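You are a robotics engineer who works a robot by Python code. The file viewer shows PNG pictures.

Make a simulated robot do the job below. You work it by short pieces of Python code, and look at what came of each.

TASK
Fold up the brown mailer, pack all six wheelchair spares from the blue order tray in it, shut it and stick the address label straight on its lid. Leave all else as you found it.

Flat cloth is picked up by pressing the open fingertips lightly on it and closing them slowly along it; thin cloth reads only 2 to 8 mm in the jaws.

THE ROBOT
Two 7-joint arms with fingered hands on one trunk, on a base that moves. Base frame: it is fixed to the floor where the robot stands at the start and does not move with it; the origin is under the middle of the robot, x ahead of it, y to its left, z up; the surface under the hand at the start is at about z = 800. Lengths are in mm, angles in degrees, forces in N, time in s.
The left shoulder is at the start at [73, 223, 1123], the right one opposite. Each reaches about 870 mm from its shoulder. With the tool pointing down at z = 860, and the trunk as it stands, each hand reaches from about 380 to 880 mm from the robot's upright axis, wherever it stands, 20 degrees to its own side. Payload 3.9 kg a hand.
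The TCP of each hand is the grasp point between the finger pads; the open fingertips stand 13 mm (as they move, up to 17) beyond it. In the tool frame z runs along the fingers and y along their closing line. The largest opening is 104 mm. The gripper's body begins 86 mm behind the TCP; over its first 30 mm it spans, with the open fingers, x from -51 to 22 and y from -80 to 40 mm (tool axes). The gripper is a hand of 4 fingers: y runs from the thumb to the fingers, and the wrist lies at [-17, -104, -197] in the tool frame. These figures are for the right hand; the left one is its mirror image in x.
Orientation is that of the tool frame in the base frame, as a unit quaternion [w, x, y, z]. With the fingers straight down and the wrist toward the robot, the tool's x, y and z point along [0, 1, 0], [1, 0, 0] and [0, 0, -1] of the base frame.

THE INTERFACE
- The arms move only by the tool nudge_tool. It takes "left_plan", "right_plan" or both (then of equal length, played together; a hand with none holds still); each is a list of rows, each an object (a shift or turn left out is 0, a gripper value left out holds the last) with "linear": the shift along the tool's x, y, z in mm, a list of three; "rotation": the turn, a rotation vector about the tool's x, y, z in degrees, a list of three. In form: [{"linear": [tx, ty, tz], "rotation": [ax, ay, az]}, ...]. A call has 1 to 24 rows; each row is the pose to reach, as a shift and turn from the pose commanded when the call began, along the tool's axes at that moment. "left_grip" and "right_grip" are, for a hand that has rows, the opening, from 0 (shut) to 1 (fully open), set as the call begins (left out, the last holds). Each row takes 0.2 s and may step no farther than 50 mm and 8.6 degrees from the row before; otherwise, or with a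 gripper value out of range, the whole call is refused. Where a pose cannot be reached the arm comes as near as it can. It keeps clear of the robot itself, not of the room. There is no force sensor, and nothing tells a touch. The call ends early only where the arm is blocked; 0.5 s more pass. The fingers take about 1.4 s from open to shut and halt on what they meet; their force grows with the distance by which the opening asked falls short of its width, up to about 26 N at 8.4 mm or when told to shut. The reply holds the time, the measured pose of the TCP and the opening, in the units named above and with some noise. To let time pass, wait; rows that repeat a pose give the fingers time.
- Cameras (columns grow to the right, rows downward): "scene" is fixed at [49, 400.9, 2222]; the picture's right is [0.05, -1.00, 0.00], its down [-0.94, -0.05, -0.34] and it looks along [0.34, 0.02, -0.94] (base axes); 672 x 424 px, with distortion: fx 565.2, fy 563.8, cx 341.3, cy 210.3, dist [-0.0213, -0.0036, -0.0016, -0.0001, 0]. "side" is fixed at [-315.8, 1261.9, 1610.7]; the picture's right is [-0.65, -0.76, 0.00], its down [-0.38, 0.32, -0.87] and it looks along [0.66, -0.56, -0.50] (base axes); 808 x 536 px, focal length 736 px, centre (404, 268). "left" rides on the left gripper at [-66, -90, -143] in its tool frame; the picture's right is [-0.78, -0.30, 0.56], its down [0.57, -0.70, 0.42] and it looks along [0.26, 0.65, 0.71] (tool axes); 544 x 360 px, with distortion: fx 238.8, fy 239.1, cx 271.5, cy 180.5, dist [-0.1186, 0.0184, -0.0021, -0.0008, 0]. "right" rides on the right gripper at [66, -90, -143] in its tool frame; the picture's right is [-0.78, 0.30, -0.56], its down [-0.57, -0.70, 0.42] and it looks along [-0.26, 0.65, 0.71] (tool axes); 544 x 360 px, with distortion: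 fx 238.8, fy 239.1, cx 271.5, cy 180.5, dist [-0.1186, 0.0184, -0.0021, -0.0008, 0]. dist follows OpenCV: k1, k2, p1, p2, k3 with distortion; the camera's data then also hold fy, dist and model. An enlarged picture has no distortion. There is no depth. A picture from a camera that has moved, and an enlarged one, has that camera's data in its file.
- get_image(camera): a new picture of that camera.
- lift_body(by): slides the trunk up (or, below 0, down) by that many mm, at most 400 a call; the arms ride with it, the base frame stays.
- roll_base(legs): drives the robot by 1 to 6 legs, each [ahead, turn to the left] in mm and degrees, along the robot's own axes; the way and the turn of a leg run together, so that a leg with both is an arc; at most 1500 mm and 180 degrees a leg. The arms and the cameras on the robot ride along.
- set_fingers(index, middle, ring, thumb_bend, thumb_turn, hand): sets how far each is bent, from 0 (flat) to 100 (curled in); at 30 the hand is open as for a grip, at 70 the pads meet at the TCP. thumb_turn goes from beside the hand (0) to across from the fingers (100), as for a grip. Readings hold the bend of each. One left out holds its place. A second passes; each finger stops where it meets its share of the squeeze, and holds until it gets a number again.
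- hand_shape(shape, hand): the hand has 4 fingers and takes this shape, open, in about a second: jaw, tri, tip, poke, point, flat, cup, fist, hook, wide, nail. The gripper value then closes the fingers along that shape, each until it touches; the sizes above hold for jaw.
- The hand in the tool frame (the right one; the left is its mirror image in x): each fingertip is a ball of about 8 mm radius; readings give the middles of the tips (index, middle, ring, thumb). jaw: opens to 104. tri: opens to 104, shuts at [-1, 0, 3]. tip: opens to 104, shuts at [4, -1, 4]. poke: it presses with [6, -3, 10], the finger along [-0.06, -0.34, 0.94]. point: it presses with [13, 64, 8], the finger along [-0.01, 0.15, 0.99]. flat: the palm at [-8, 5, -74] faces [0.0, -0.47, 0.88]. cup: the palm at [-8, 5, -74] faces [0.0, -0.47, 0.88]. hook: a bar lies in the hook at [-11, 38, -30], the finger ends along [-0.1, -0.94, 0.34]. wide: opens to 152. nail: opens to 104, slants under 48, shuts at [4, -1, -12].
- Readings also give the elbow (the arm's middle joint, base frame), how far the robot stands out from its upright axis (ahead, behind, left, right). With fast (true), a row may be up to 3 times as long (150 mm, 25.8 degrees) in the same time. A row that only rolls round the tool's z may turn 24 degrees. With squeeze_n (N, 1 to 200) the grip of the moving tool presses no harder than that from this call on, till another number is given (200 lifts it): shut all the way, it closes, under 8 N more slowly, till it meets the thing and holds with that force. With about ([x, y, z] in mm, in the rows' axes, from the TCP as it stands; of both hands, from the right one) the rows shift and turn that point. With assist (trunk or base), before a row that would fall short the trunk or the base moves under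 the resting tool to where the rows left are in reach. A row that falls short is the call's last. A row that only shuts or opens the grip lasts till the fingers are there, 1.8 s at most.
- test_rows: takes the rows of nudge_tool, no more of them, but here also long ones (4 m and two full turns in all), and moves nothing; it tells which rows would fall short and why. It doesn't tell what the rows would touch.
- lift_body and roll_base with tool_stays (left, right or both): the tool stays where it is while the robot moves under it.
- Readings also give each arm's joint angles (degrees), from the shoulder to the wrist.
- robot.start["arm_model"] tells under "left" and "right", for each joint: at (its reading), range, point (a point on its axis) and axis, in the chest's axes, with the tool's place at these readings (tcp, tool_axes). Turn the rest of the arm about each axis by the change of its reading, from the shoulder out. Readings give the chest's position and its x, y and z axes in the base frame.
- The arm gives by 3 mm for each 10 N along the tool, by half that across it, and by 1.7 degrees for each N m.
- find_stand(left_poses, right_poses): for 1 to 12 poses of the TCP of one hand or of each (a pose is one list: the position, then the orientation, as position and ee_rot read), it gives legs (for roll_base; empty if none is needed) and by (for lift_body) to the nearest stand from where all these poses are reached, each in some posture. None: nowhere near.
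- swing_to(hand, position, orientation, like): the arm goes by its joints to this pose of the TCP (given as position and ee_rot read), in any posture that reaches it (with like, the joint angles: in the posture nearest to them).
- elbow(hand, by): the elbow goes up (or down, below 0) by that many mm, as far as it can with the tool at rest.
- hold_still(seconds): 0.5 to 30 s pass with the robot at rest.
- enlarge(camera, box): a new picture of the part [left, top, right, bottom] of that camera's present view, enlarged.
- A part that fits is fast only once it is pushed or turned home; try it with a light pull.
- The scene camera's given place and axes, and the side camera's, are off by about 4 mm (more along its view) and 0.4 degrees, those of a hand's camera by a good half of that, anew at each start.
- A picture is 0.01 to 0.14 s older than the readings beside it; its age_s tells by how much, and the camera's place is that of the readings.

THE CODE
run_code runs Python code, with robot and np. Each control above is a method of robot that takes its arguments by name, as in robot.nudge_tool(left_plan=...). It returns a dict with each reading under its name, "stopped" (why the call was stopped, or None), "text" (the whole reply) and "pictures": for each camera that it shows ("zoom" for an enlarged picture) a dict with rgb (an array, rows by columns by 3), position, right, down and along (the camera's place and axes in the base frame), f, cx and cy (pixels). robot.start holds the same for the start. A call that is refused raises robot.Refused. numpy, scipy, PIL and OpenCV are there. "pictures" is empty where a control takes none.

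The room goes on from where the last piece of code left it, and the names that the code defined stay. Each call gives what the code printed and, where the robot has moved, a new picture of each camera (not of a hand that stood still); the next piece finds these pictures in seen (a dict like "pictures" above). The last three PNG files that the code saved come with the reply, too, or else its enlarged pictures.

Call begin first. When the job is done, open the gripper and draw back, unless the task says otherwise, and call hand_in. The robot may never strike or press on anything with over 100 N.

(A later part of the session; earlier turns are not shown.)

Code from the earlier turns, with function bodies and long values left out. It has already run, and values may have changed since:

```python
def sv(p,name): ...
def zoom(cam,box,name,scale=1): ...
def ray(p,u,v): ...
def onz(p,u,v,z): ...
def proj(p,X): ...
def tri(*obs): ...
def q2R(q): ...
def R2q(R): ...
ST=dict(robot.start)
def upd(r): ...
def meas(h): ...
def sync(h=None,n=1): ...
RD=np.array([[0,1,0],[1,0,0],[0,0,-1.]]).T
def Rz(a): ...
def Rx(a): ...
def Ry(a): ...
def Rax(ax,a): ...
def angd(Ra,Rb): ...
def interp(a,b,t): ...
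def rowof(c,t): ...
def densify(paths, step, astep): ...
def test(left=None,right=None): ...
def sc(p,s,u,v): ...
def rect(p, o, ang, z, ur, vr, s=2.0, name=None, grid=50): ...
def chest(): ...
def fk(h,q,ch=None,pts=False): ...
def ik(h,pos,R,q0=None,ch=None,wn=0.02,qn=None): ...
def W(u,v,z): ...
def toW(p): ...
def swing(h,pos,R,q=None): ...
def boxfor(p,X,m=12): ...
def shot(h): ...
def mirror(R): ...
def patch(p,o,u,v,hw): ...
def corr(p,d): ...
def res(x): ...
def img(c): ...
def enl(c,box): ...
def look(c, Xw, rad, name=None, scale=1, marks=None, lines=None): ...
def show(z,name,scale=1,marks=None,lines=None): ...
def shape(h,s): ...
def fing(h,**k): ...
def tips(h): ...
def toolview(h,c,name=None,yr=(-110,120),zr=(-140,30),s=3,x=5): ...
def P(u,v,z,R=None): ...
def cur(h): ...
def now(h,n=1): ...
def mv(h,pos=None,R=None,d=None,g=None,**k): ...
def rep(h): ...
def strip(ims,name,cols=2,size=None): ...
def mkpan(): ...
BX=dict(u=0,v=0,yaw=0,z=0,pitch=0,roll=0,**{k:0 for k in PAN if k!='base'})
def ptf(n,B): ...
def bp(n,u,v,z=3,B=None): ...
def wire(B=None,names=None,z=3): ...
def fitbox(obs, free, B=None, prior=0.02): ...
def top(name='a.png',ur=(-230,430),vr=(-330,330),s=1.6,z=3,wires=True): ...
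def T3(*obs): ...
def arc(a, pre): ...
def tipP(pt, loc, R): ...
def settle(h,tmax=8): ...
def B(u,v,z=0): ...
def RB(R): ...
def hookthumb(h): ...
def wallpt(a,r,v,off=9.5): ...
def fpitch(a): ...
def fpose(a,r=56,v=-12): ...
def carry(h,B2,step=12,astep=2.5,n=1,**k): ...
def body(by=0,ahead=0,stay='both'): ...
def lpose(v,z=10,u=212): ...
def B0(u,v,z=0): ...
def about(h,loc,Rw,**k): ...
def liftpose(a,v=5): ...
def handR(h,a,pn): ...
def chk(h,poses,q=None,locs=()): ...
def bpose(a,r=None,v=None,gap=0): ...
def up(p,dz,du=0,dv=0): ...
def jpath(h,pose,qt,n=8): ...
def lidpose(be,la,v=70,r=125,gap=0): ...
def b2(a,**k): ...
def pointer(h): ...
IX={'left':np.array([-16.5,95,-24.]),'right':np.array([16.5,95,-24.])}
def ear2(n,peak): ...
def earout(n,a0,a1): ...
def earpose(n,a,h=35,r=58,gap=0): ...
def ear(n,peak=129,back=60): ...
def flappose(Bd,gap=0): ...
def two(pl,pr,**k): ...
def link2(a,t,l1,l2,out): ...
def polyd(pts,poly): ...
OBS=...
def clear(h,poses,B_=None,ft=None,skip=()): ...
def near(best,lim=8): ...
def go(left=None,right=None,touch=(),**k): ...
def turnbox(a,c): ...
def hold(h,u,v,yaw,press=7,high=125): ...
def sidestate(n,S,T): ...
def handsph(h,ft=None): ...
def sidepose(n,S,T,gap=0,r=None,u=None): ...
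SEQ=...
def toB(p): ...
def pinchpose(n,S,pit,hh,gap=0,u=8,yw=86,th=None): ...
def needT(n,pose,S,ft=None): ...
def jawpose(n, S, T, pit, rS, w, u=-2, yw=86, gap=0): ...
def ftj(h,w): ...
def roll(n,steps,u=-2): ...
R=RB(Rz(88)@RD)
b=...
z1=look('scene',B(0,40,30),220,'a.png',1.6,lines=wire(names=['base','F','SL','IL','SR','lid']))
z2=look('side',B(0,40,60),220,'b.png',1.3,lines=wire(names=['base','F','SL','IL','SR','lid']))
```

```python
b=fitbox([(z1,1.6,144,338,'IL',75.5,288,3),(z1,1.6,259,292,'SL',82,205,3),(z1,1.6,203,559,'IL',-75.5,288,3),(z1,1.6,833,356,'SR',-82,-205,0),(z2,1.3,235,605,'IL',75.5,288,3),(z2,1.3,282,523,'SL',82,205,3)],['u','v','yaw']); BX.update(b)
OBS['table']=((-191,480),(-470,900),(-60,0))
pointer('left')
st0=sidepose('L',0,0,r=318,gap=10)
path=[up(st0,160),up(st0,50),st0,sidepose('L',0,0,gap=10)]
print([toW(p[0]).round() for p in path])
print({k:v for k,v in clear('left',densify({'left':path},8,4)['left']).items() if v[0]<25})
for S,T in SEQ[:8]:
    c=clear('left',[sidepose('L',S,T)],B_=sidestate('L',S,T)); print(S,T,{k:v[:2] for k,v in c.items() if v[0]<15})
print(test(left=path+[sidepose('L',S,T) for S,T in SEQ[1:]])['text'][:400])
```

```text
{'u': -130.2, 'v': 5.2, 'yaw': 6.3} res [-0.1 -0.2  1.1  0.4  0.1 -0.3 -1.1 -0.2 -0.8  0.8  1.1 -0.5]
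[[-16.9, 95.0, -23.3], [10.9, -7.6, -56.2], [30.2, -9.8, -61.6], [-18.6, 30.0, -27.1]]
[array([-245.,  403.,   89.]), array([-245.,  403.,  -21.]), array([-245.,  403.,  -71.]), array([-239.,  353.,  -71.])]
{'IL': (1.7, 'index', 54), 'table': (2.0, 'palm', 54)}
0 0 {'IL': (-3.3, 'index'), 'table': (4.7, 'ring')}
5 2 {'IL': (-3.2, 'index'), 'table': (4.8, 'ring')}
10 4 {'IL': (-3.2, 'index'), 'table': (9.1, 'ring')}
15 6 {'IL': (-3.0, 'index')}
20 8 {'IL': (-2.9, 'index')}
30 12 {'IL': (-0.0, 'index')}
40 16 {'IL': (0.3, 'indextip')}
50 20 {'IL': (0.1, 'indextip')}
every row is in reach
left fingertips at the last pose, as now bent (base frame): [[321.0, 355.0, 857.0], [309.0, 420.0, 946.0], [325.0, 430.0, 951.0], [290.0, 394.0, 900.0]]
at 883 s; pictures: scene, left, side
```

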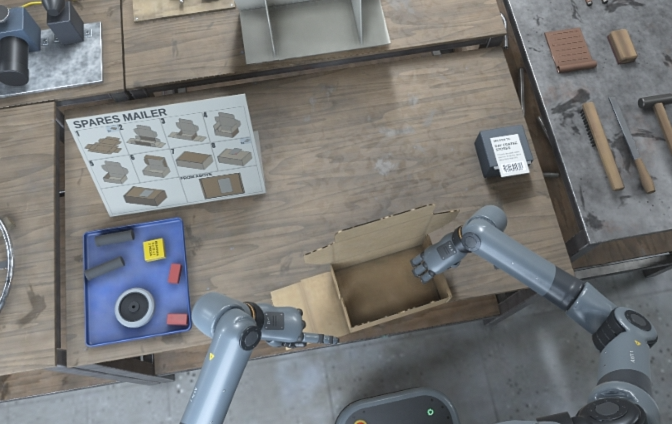

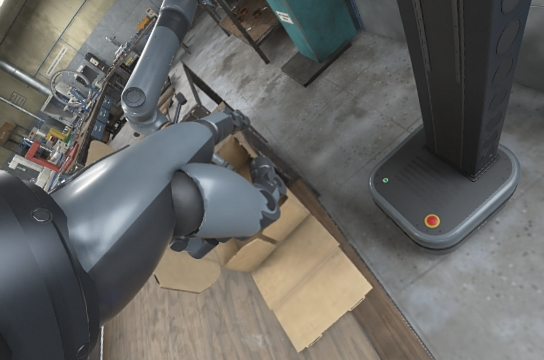

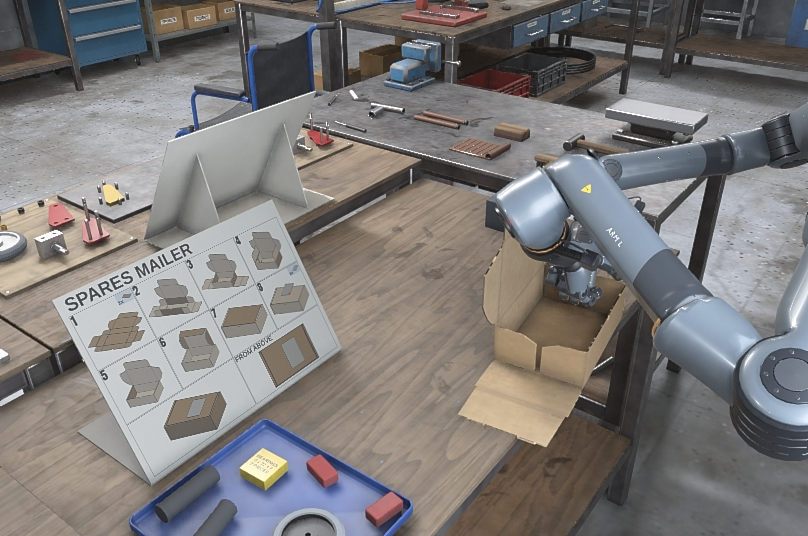

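```python
def sidepose2(n,S,T,gap=0,r=268):
    s=1 if n=='L' else -1; h='left' if s>0 else 'right'; b=sidestate(n,S,T)
    u=np.interp(S,[0,15,50],[-62,-62,-22]); gap=gap+np.interp(S+T,[0,35],[13,0])
    pt=bp('I'+n,u,s*r,-8-gap,b)
    pit=np.interp(S+T,[0,60,125,175],[-10,-4,10,38]); yw=np.interp(S+T,[0,60,175],[64,75,75])
    return tipP(pt,IX[h],RB(Rz(-s*yw)@Ry(pit)@RD))
st0=sidepose2('L',0,0,r=322,gap=10)
path=[up(st0,160),up(st0,50),st0,sidepose2('L',0,0,gap=12)]
print({k:v for k,v in clear('left',densify({'left':path},8,4)['left']).items() if v[0]<25})
mv('right',d=(0,0,85),touch=('SR','IR','tR','eFR','eBR')); mv('right',g=0.6); settle('right',2)
R=RB(Rz(88)@Ry(-1)@RD)
print({k:v for k,v in clear('right',[P(*B(-8,-50,8),R)]).items() if v[0]<25}, test(right=[P(*B(-8,-50,120),R),P(*B(-8,-50,8),R)])['text'][:200])
hold('right',-8,-50,88,press=8)
go(left=path[:3],quiet=True); rep('left')
z2=look('side',B(0,140,20),220,'b.png',1.3,lines=wire(names=['base','F','SL','IL','SR','lid']))
p=img('left'); show(p,'c.png',2,lines=wire(names=['SL','IL']))
```

```text
{'IL': (3.9, 'index', 54), 'table': (15.5, 'palm', 54)}
{'base': (-6.7, 'indextip', 0), 'eFR': (15.5, 'thumb', 0), 'eBR': (20.1, 'thumb', 0), 'SR': (18.0, 'thumb', 0), 'tR': (16.7, 'thumb', 0), 'IR': (11.0, 'thumb', 0), 'fR': (21.7, 'wrist', 0), 'table': (-3.7, 'indextip', 0)} every row is in reach
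right fingertips at the last pose, as now bent (base frame): [[355.0, 283.0, 805.0], [375.0, 290.0, 805.0], [396.0, 297.0, 809.0], [388.0, 211.0, 805.0]]
right W [-130.6  -43.3   15.1] err [2.  2.1 8.5] rot [-0.4 -0.2 -0.3] w 61.1 b [47.0, 47.0, 46.0, 47.0, 99.0] q [ 27.  35. -52.  91.  74. -57. -55.]
left W [-262.4  400.4  -73.5] err [-1.3 -2.3 -2.4] rot [-0.1 -0.1  0.1] w 49.9 b [0.0, 100.0, 100.0, 100.0, 87.0] q [-14.  36.   3.  79.  90. -64. -94.]
at 894 s; pictures: scene, right, left, side, b.png, c.png
```

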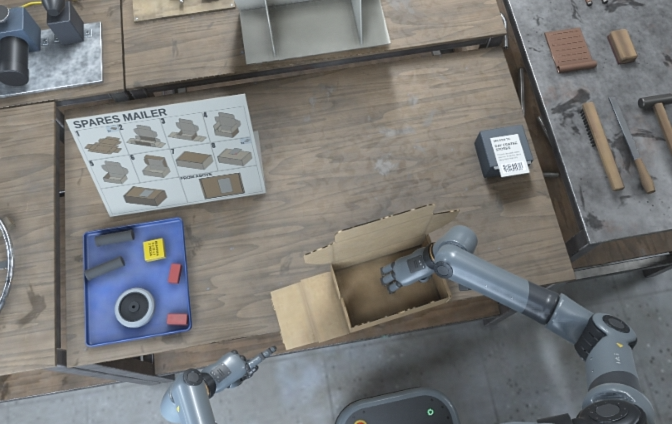

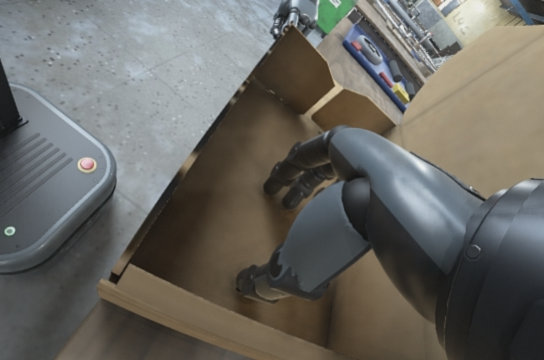

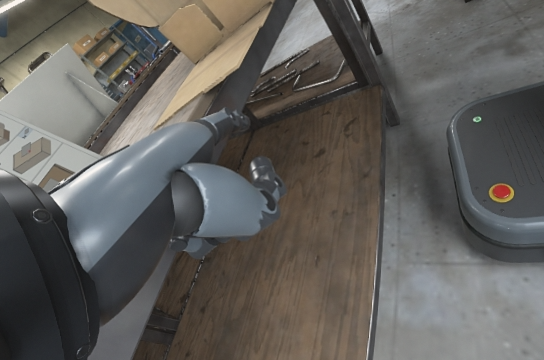

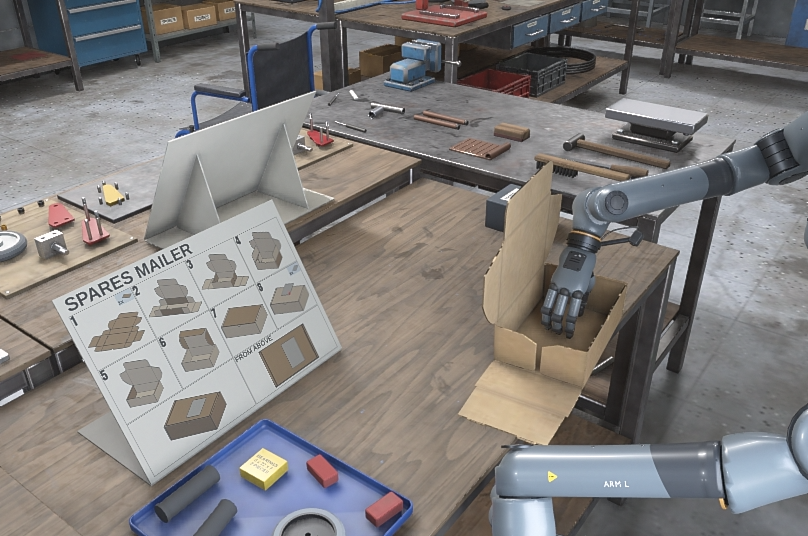

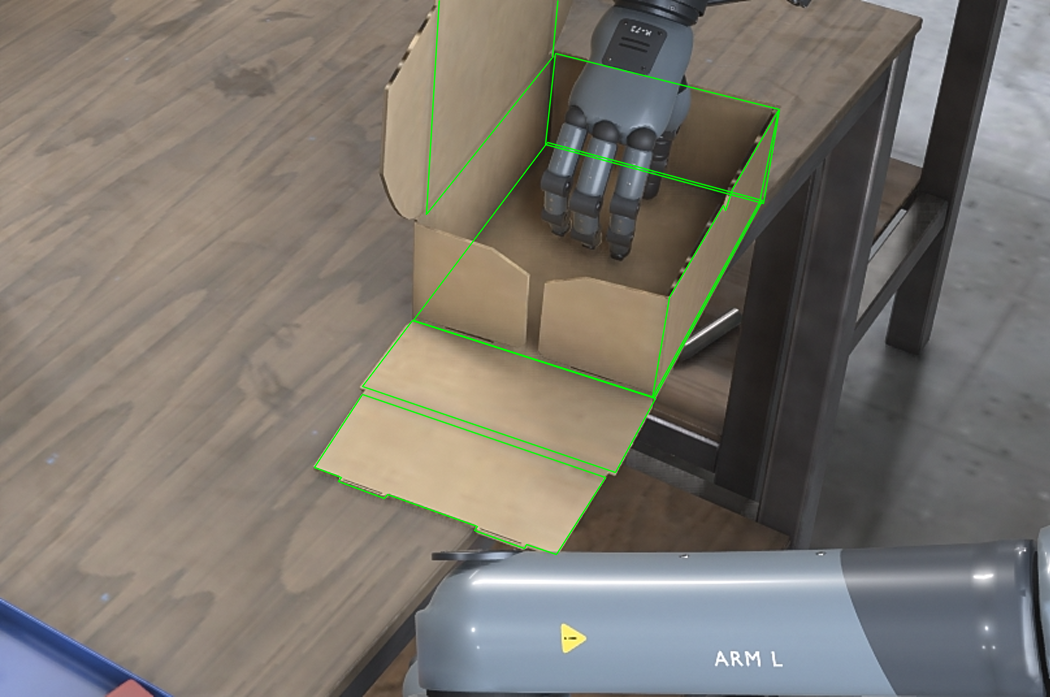

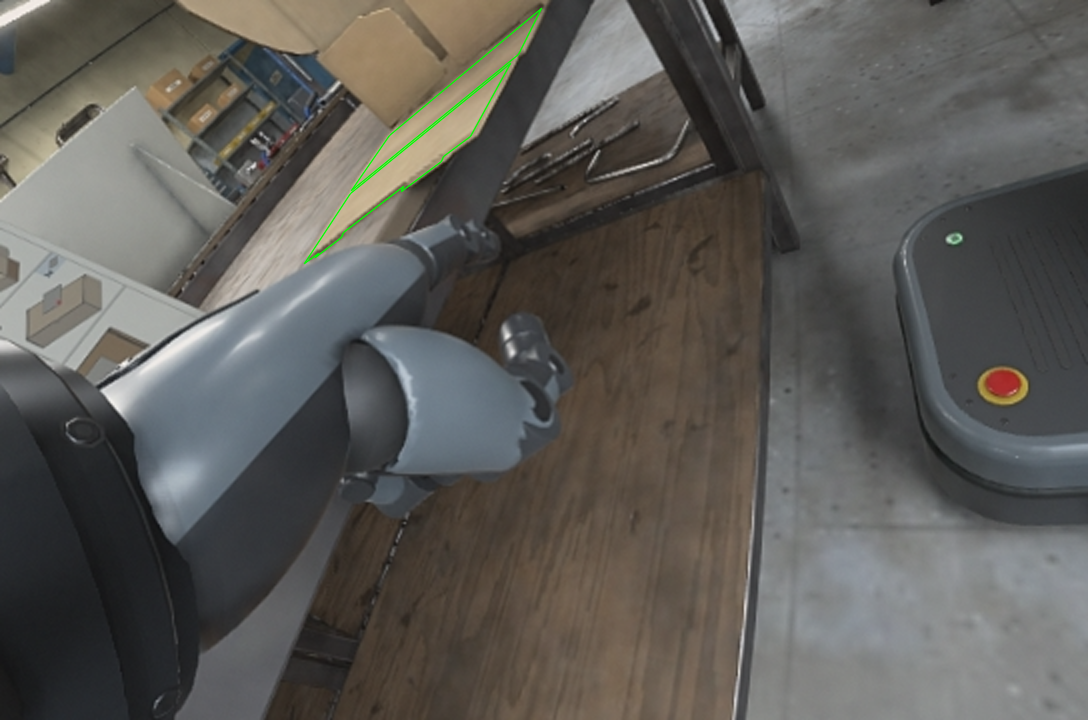

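```python
TL=('IL','tL','SL')
go(left=[sidepose2('L',0,0,gap=12)],touch=('IL',),quiet=True,step=20)
go(left=[sidepose2('L',S,T) for S,T in SEQ[:13]],touch=TL,step=14,quiet=True); rep('left'); rep('right')
BX.update(SL=90,tL=23.5,IL=23.5)
z1=look('scene',B(0,80,60),200,'a.png',1.3,lines=wire(names=['base','SL','IL']))
z2=look('side',B(0,100,60),200,'b.png',1.3,lines=wire(names=['base','SL','IL']))
p=img('right'); show(p,'c.png',2,lines=wire(names=['SL','IL']))
```

```text
left W [-183.9  187.6  137.9] err [-1.8 -1.   2. ] rot [-0.1 -0.1  0. ] w 44.2 b [7.0, 100.0, 100.0, 100.0, 87.0] q [  8.  42. -27. 124.  51. -86. -24.]
right W [-130.4  -43.    15.1] err [2.2 2.5 8.5] rot [-0.7 -0.4 -0.2] w 60.8 b [47.0, 48.0, 46.0, 46.0, 99.0] q [ 27.  35. -52.  91.  73. -57. -55.]
at 902 s; pictures: scene, left, side, a.png, b.png, c.png
```

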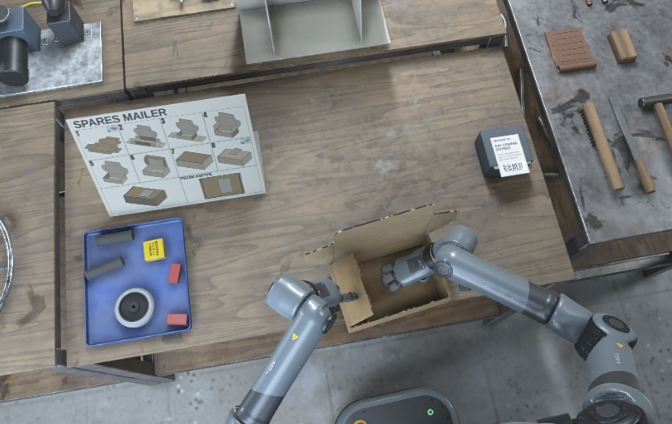

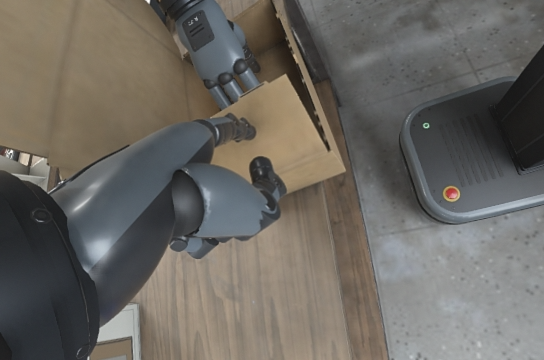

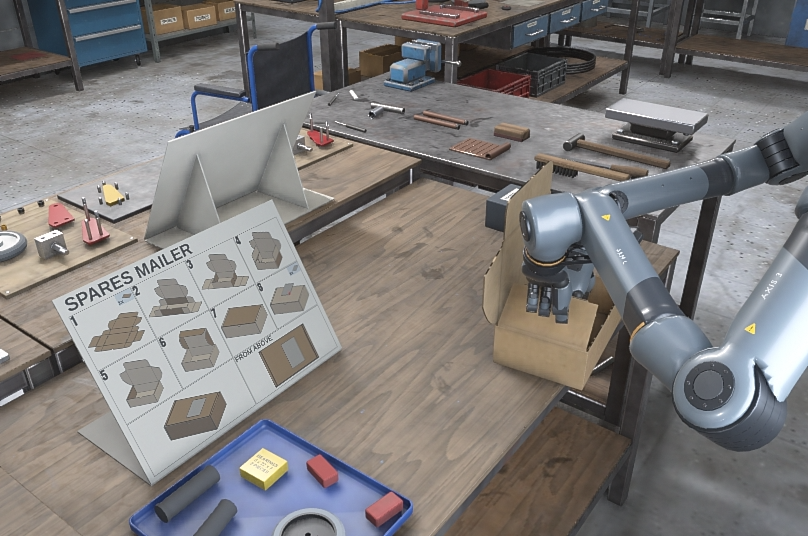

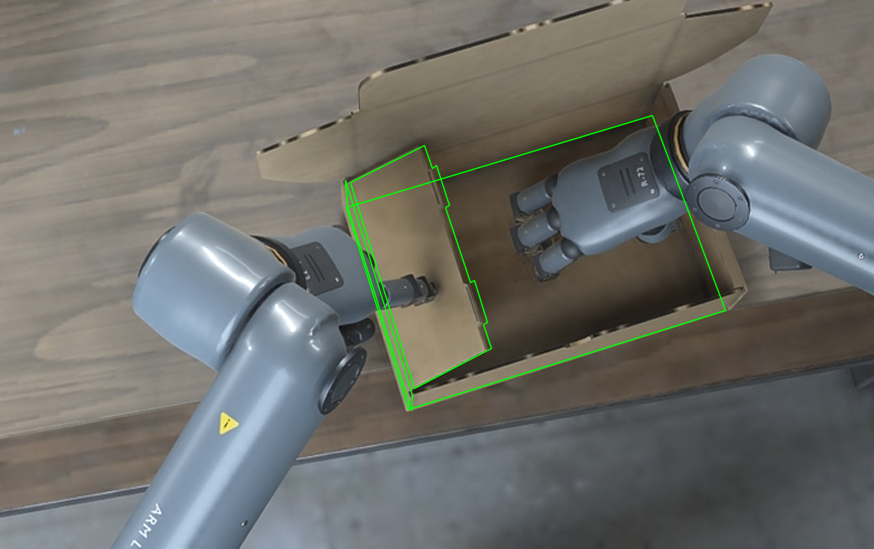

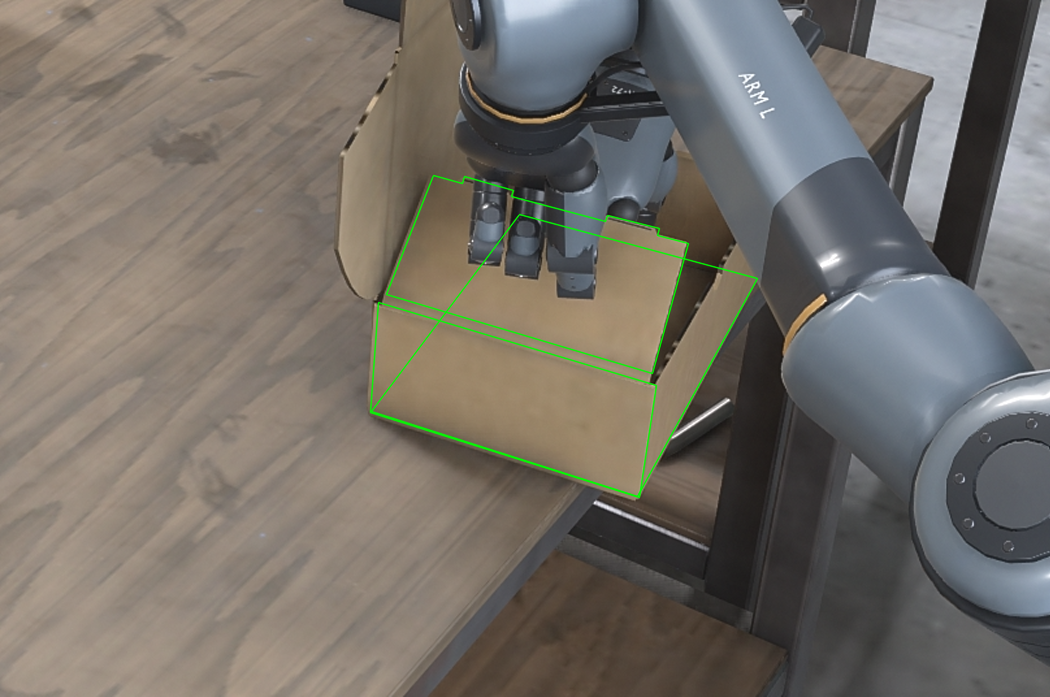

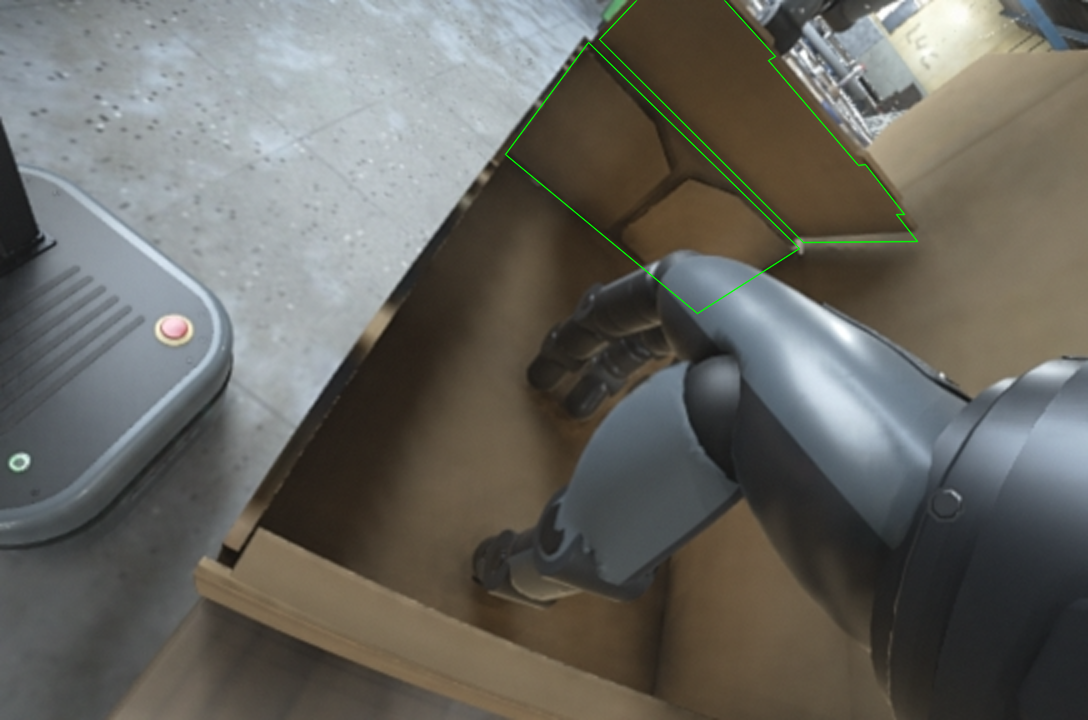

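```python
go(left=[sidepose2('L',S,T) for S,T in SEQ[13:]],touch=TL,step=14,quiet=True); rep('left')
BX.update(SL=90,tL=62,IL=62)
z1=look('scene',B(0,80,60),200,'a.png',1.3,lines=wire(names=['base','SL','IL']))
path=[sidepose2('L',S,T) for S,T in [(90,115),(90,105),(88,95),(82,85),(75,78),(68,70),(60,62),(55,55)]]+[sidepose2('L',52,50,gap=25)]
go(left=path,step=16,touch='all',quiet=True)
BX.update(SL=58,tL=40,IL=40)
mv('left',d=(0,15,25)); shape('left','jaw'); mv('left',g=0.62,squeeze_n=200); settle('left'); print(ST['left_fingertips']); rep('left')
z1=look('scene',B(0,100,60),200,'b.png',1.3,lines=wire(names=['base','SL','IL']))
p=img('right'); show(p,'c.png',2,lines=wire(names=['SL','IL']))
```

```text
left W [-177.8  155.    98.5] err [-1.  -5.8  0. ] rot [-0.3  0.  -0. ] w 48.4 b [2.0, 100.0, 100.0, 100.0, 87.0] q [ 24.  34. -47. 109.  40. -98. -13.]
[[-10.5, 39.2, 4.0], [11.1, 39.8, 3.4], [33.1, 41.8, 0.1], [-0.7, -40.4, 2.3]]
left W [-195.9  308.8  141.2] err [-2.2 -2.4 -0.4] rot [ 0.4 -0.2 -0.2] w 65.7 b [46.0, 45.0, 45.0, 45.0, 99.0] q [ -8.  52.  -3. 121.  74. -77. -48.]
at 912 s; pictures: scene, left, side, a.png, b.png, c.png
```

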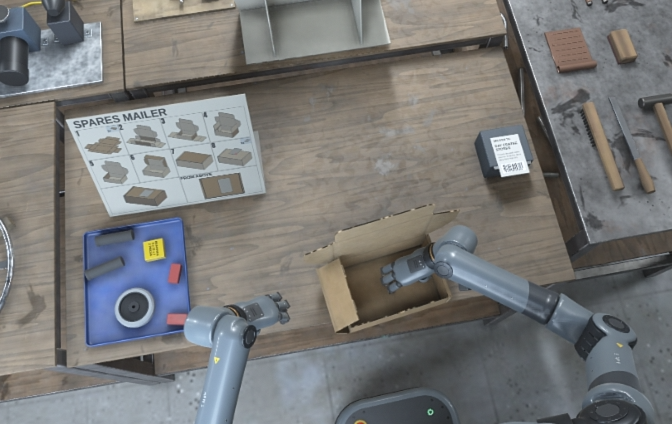

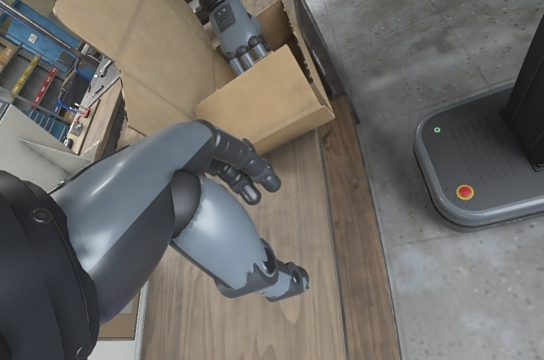

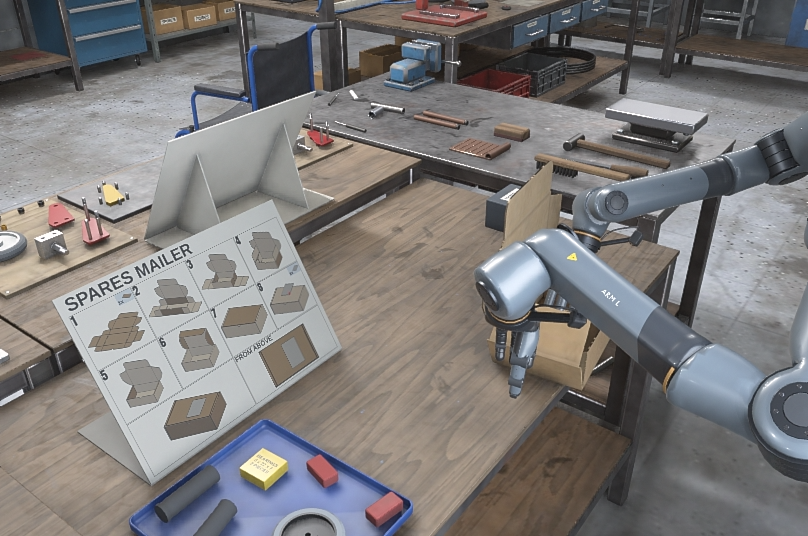

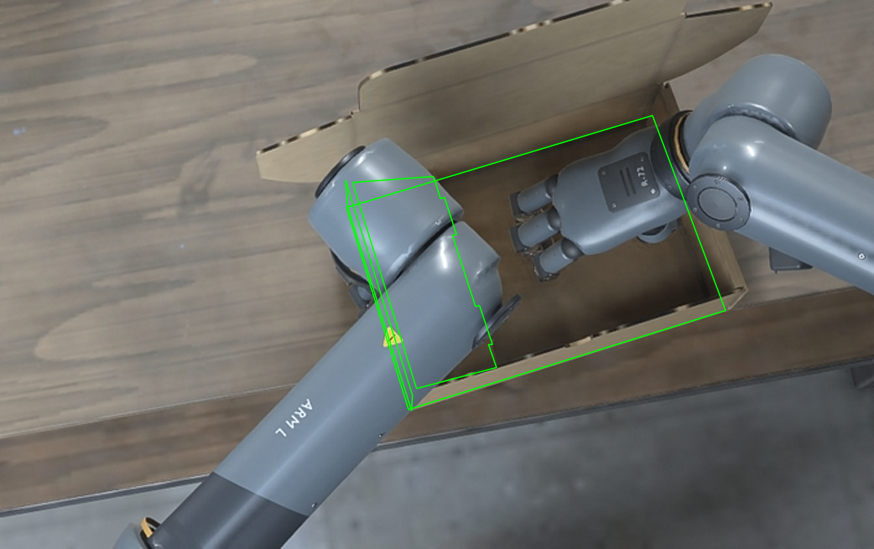

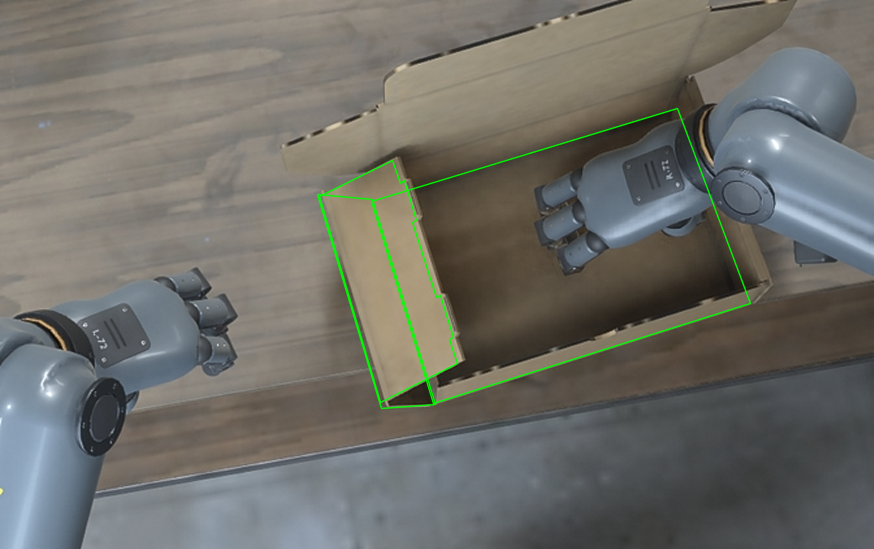

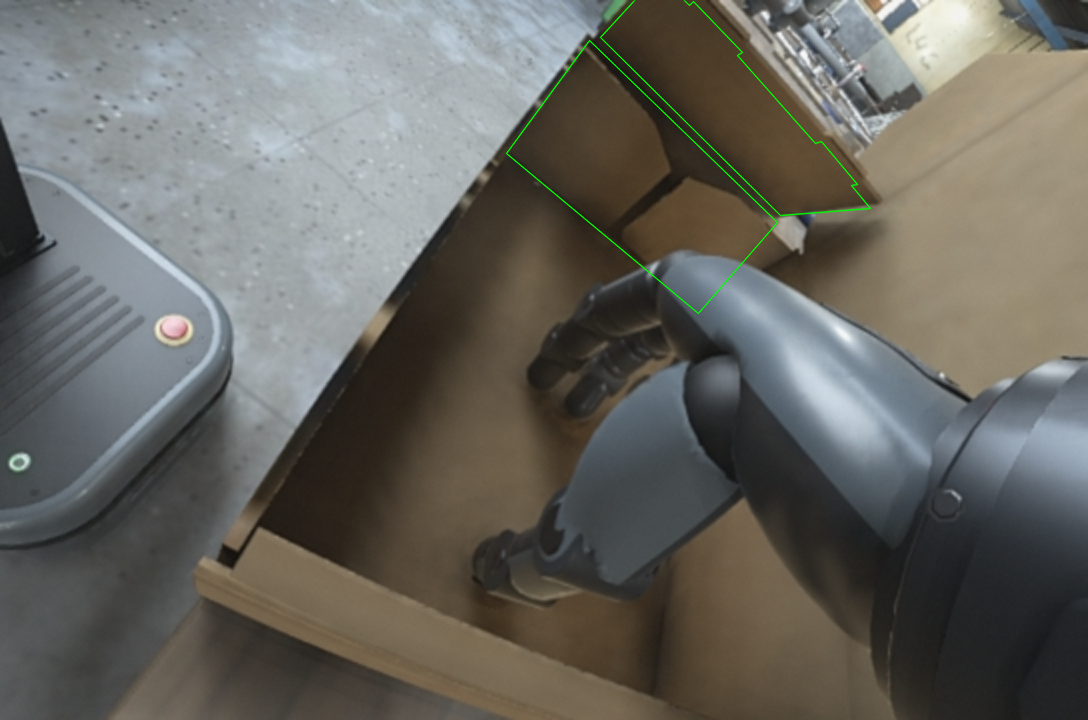

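```python
w=40
JS=[(58,-48,60),(65,-45,60),(75,-38,58),(85,-28,56),(90,-20,55)]
st=jawpose('L',58,80,-48,60,w)
path=[up(st,12,-6,55)]+[jawpose('L',S,90,pit,rS,w) for S,pit,rS in JS]
print(test(left=path)['text'][:200]); print({k:v for k,v in clear('left',densify({'left':path},8,4)['left']).items() if v[0]<40})
go(left=path[:1],quiet=True); rep('left')
go(left=path[1:],touch=TL,step=10,astep=4,quiet=True); rep('left'); rep('right'); print(toB(tips('left')).round(1))
BX.update(SL=90,tL=50,IL=50)
z1=look('scene',B(0,100,60),200,'b.png',1.3,lines=wire(names=['base','SL','IL']))
p=img('right'); show(p,'c.png',2,lines=wire(names=['SL','IL']))
```

```text
every row is in reach
left fingertips at the last pose, as now bent (base frame): [[338.0, 352.0, 881.0], [357.0, 359.0, 881.0], [377.0, 369.0, 885.0], [316.0, 425.0, 855.0]]
{'B': (37.4, 'ringtip', 33), 'lid': (31.7, 'palm', 33), 'eFL': (3.1, 'thumbtip', 33), 'eBL': (4.8, 'thumbtip', 33), 'SL': (-10.3, 'thumb', 27), 'tL': (-9.5, 'thumb', 29), 'IL': (-11.1, 'thumb', 29), 'fL': (32.2, 'palm', 32), 'table': (39.5, 'thumbtip', 24)}
left W [-154.2  199.8   92.5] err [-2.1 -1.4  1.4] rot [-0.1 -0.1 -0.3] w 65.7 b [45.0, 45.0, 45.0, 45.0, 99.0] q [  3.  27.   2.  80. 113. -86. -95.]
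left W [-142.8  102.9   71.7] err [-2.2 -1.2 -1.3] rot [ 0.1 -0.   0. ] w 66.5 b [45.0, 45.0, 45.0, 44.0, 99.0] q [  5.  28. -20. 101.  79. -66. -66.]
right W [-130.3  -43.    15.2] err [2.3 2.5 8.6] rot [-0.7 -0.3 -0.2] w 61.2 b [47.0, 48.0, 46.0, 46.0, 99.0] q [ 27.  35. -52.  91.  73. -57. -55.]
[[ -9.5  59.7  81.3]
 [ 12.   60.8  82.1]
 [ 33.5  62.7  84.9]
 [ -4.4 137.   55.1]]
at 917 s; pictures: scene, left, side, b.png, c.png
```

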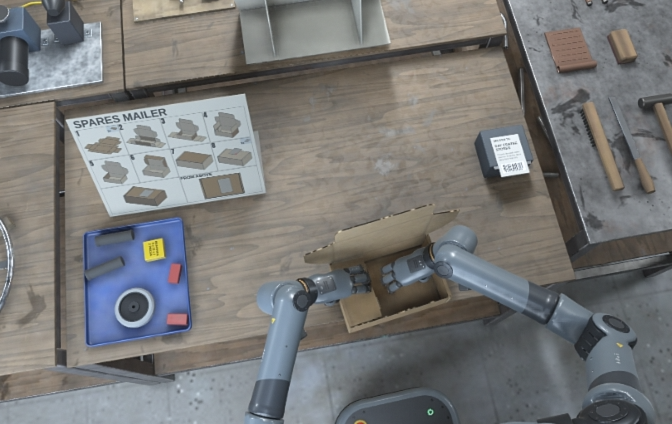

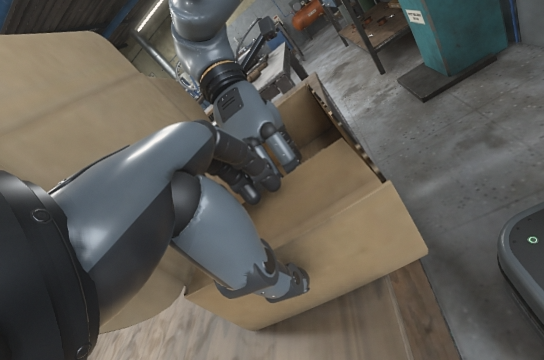

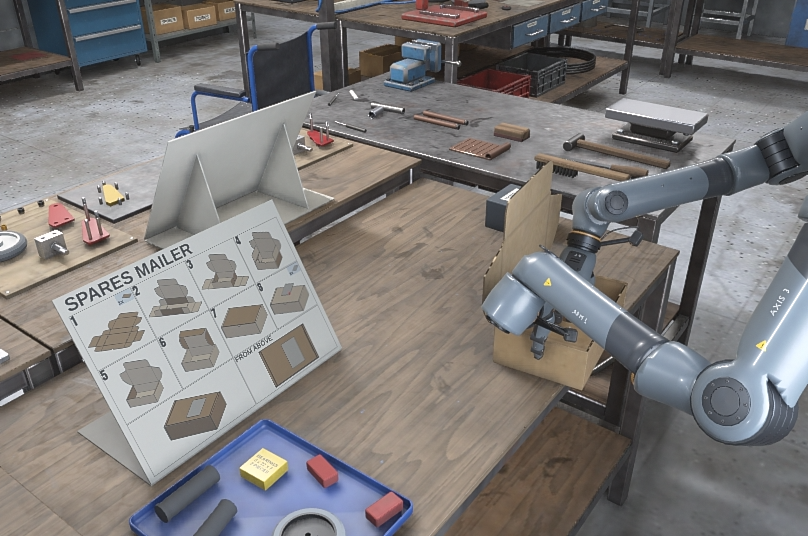

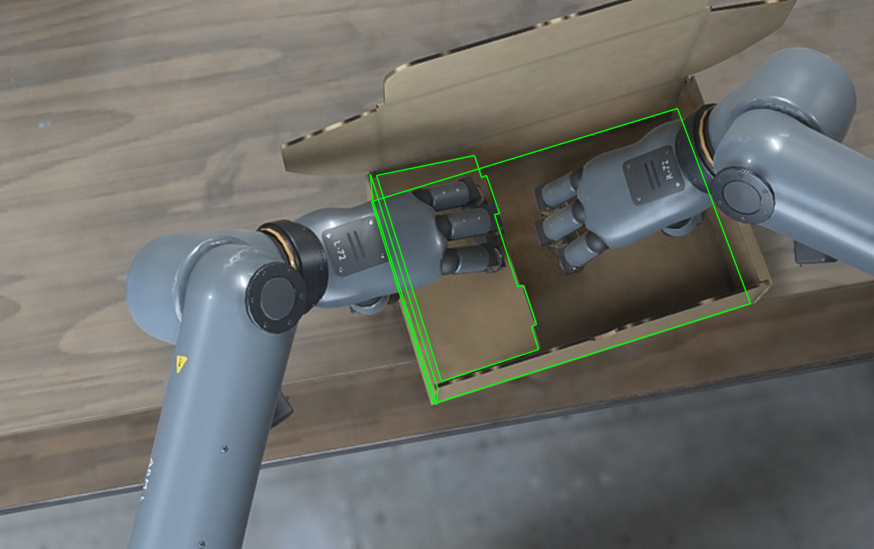

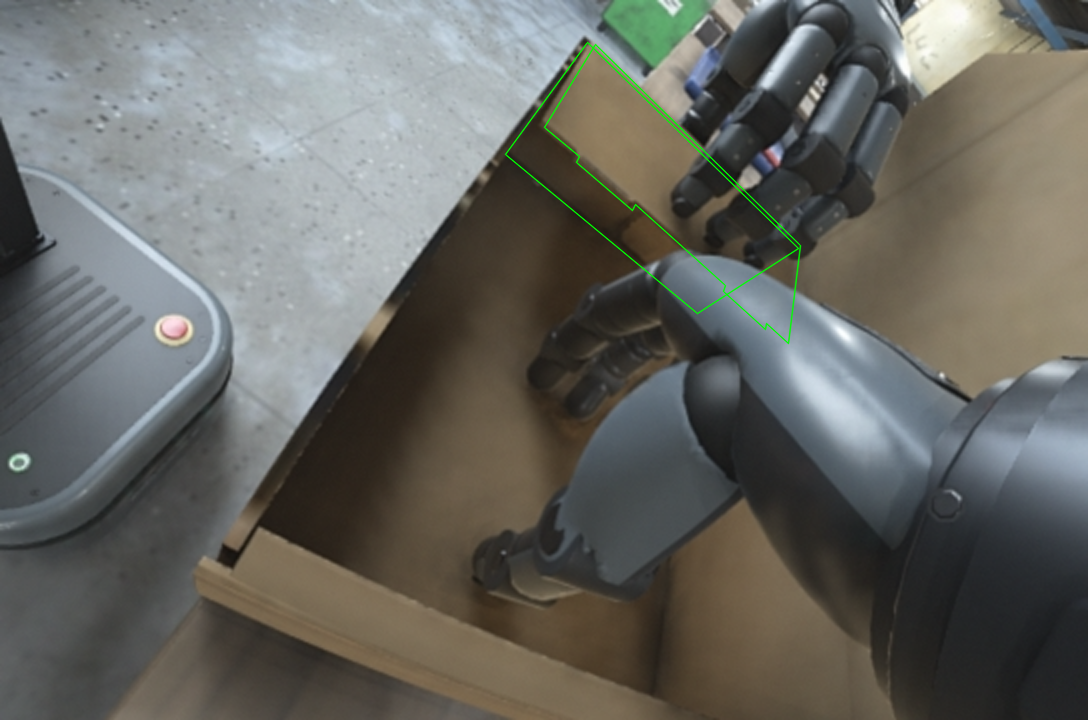

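```python
def roll(n,steps,u=-2,gap=2):
    h='left' if n=='L' else 'right'
    for pit,rS,w in steps:
        a={h:[jawpose(n,90,90,pit,rS,w,u=u,gap=gap)],('lg' if n=='L' else 'rg'):max(0,(w-8.5)/51.5)}
        go(**a,touch='all',step=4,astep=3,quiet=True); t=toB(tips(h)); print((pit,rS,w),t[:,1:].round().tolist(),ST[h+'_grip_width'],(toW(meas(h)[0])-cur(h)[0]).round(1))
roll('L',[(-16,51,39),(-12,47,36),(-9,43,33),(-6,39,29),(-3,36,25),(-1,34,21)])
roll('L',[(0,34,17)],gap=4)
go(left=[jawpose('L',90,90,0,35,13,gap=4)],lg=0,touch='all',step=3,quiet=True); settle('left',2); print(toB(tips('left')).round(1)); rep('left')
BX.update(SL=90,tL=90,IL=90)
z1=look('scene',B(0,100,30),130,'b.png',1.3)
z2=look('right',B(-20,120,25),70,'c.png',2)
```

```text
(-16, 51, 39) [[68.0, 69.0], [69.0, 70.0], [73.0, 73.0], [132.0, 52.0]] 51.6 [-1.7 -0.9 -1.6]
(-12, 47, 36) [[66.0, 62.0], [68.0, 61.0], [72.0, 65.0], [136.0, 48.0]] 55.1 [-2.1 -1.6 -0.8]
(-9, 43, 33) [[74.0, 52.0], [72.0, 52.0], [77.0, 55.0], [134.0, 44.0]] 47.9 [-1.2 -0.1 -1.5]
(-6, 39, 29) [[81.0, 44.0], [80.0, 46.0], [83.0, 49.0], [134.0, 43.0]] 40.6 [-2.8 -1.5 -0.7]
(-3, 36, 25) [[94.0, 38.0], [94.0, 39.0], [95.0, 42.0], [135.0, 38.0]] 31.2 [-1.9  2.7 -1.2]
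(-1, 34, 21) [[97.0, 37.0], [96.0, 37.0], [98.0, 40.0], [133.0, 38.0]] 25.5 [-2.5 -1.3  0.7]
(0, 34, 17) [[100.0, 36.0], [99.0, 36.0], [101.0, 39.0], [134.0, 37.0]] 22.5 [-1.3 -4.1  0.8]
[[ -9.5 101.4  35.4]
 [  9.9  99.8  36.5]
 [ 29.4 101.1  39.6]
 [ -3.2 134.   37.5]]
left W [-146.   123.7   39.5] err [-0.7 -7.6  0. ] rot [-0.4 -0.2 -0.4] w 21.2 b [62.0, 61.0, 61.0, 63.0, 100.0] q [  9.  31. -30. 102.  60. -68. -52.]
at 926 s; pictures: scene, left, side, b.png, c.png
```

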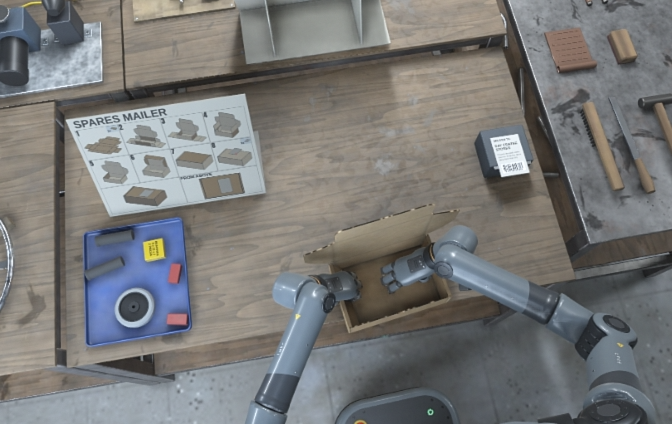

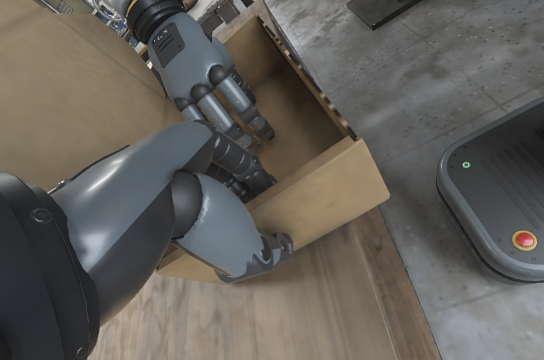

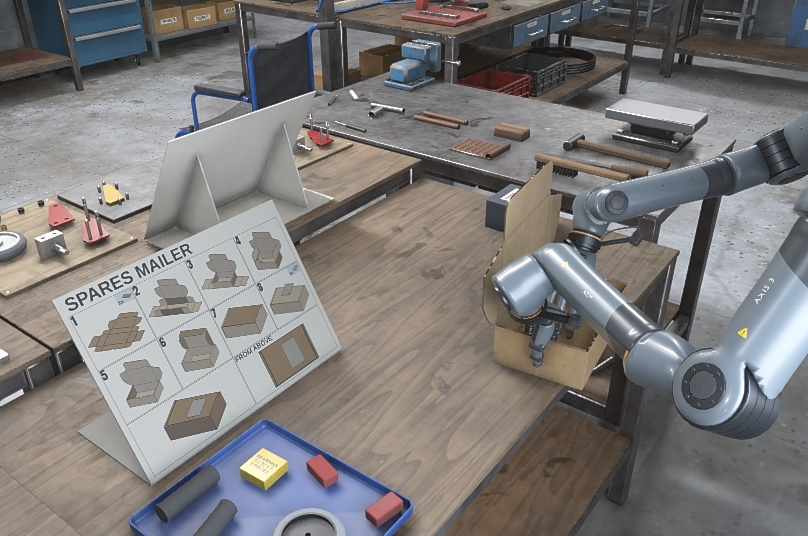

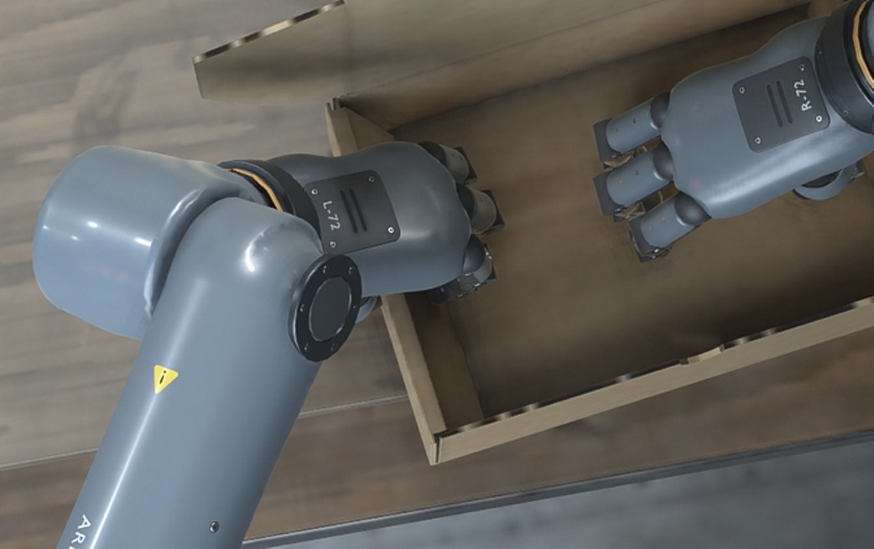

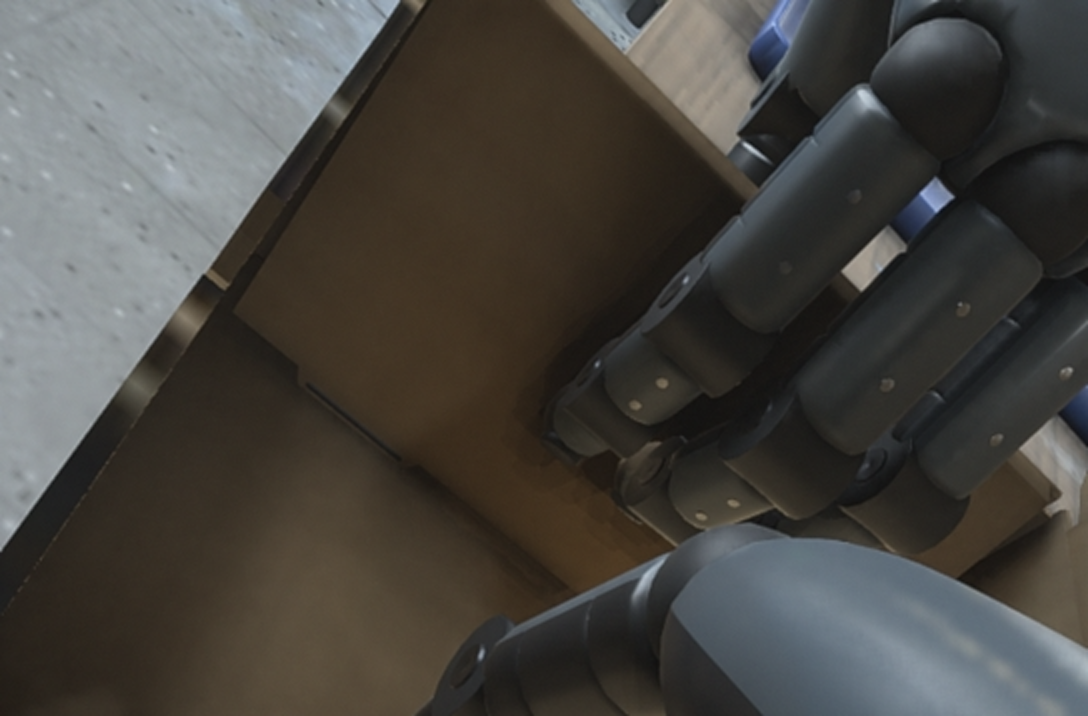

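```python
mv('left',d=(0,-2,1),touch='all',step=3)
for i in range(5):
    mv('left',d=(0,0,1.8),touch='all',step=3); settle('left',1); print(toB(tips('left'))[:,1:].round(1).tolist(),ST['left_grip_width'],(toW(meas('left')[0])-cur('left')[0]).round(1))
    if ST['left_grip_width']<12: break
z1=look('scene',B(0,100,30),130,'b.png',1.3)
z2=look('right',B(-20,120,25),70,'c.png',2)
```

```text
[[104.6, 36.7], [103.9, 36.6], [104.8, 40.7], [136.1, 38.0]] 20.0 [-2.4 -3.2 -2.5]
[[108.3, 37.3], [107.4, 37.7], [107.9, 41.5], [135.1, 38.8]] 15.2 [-2.5 -2.7 -3.5]
[[113.5, 39.9], [115.1, 41.1], [112.7, 45.0], [134.7, 40.6]] 9.6 [-2.5 -0.9 -3.1]
at 933 s; pictures: scene, left, side, b.png, c.png
```

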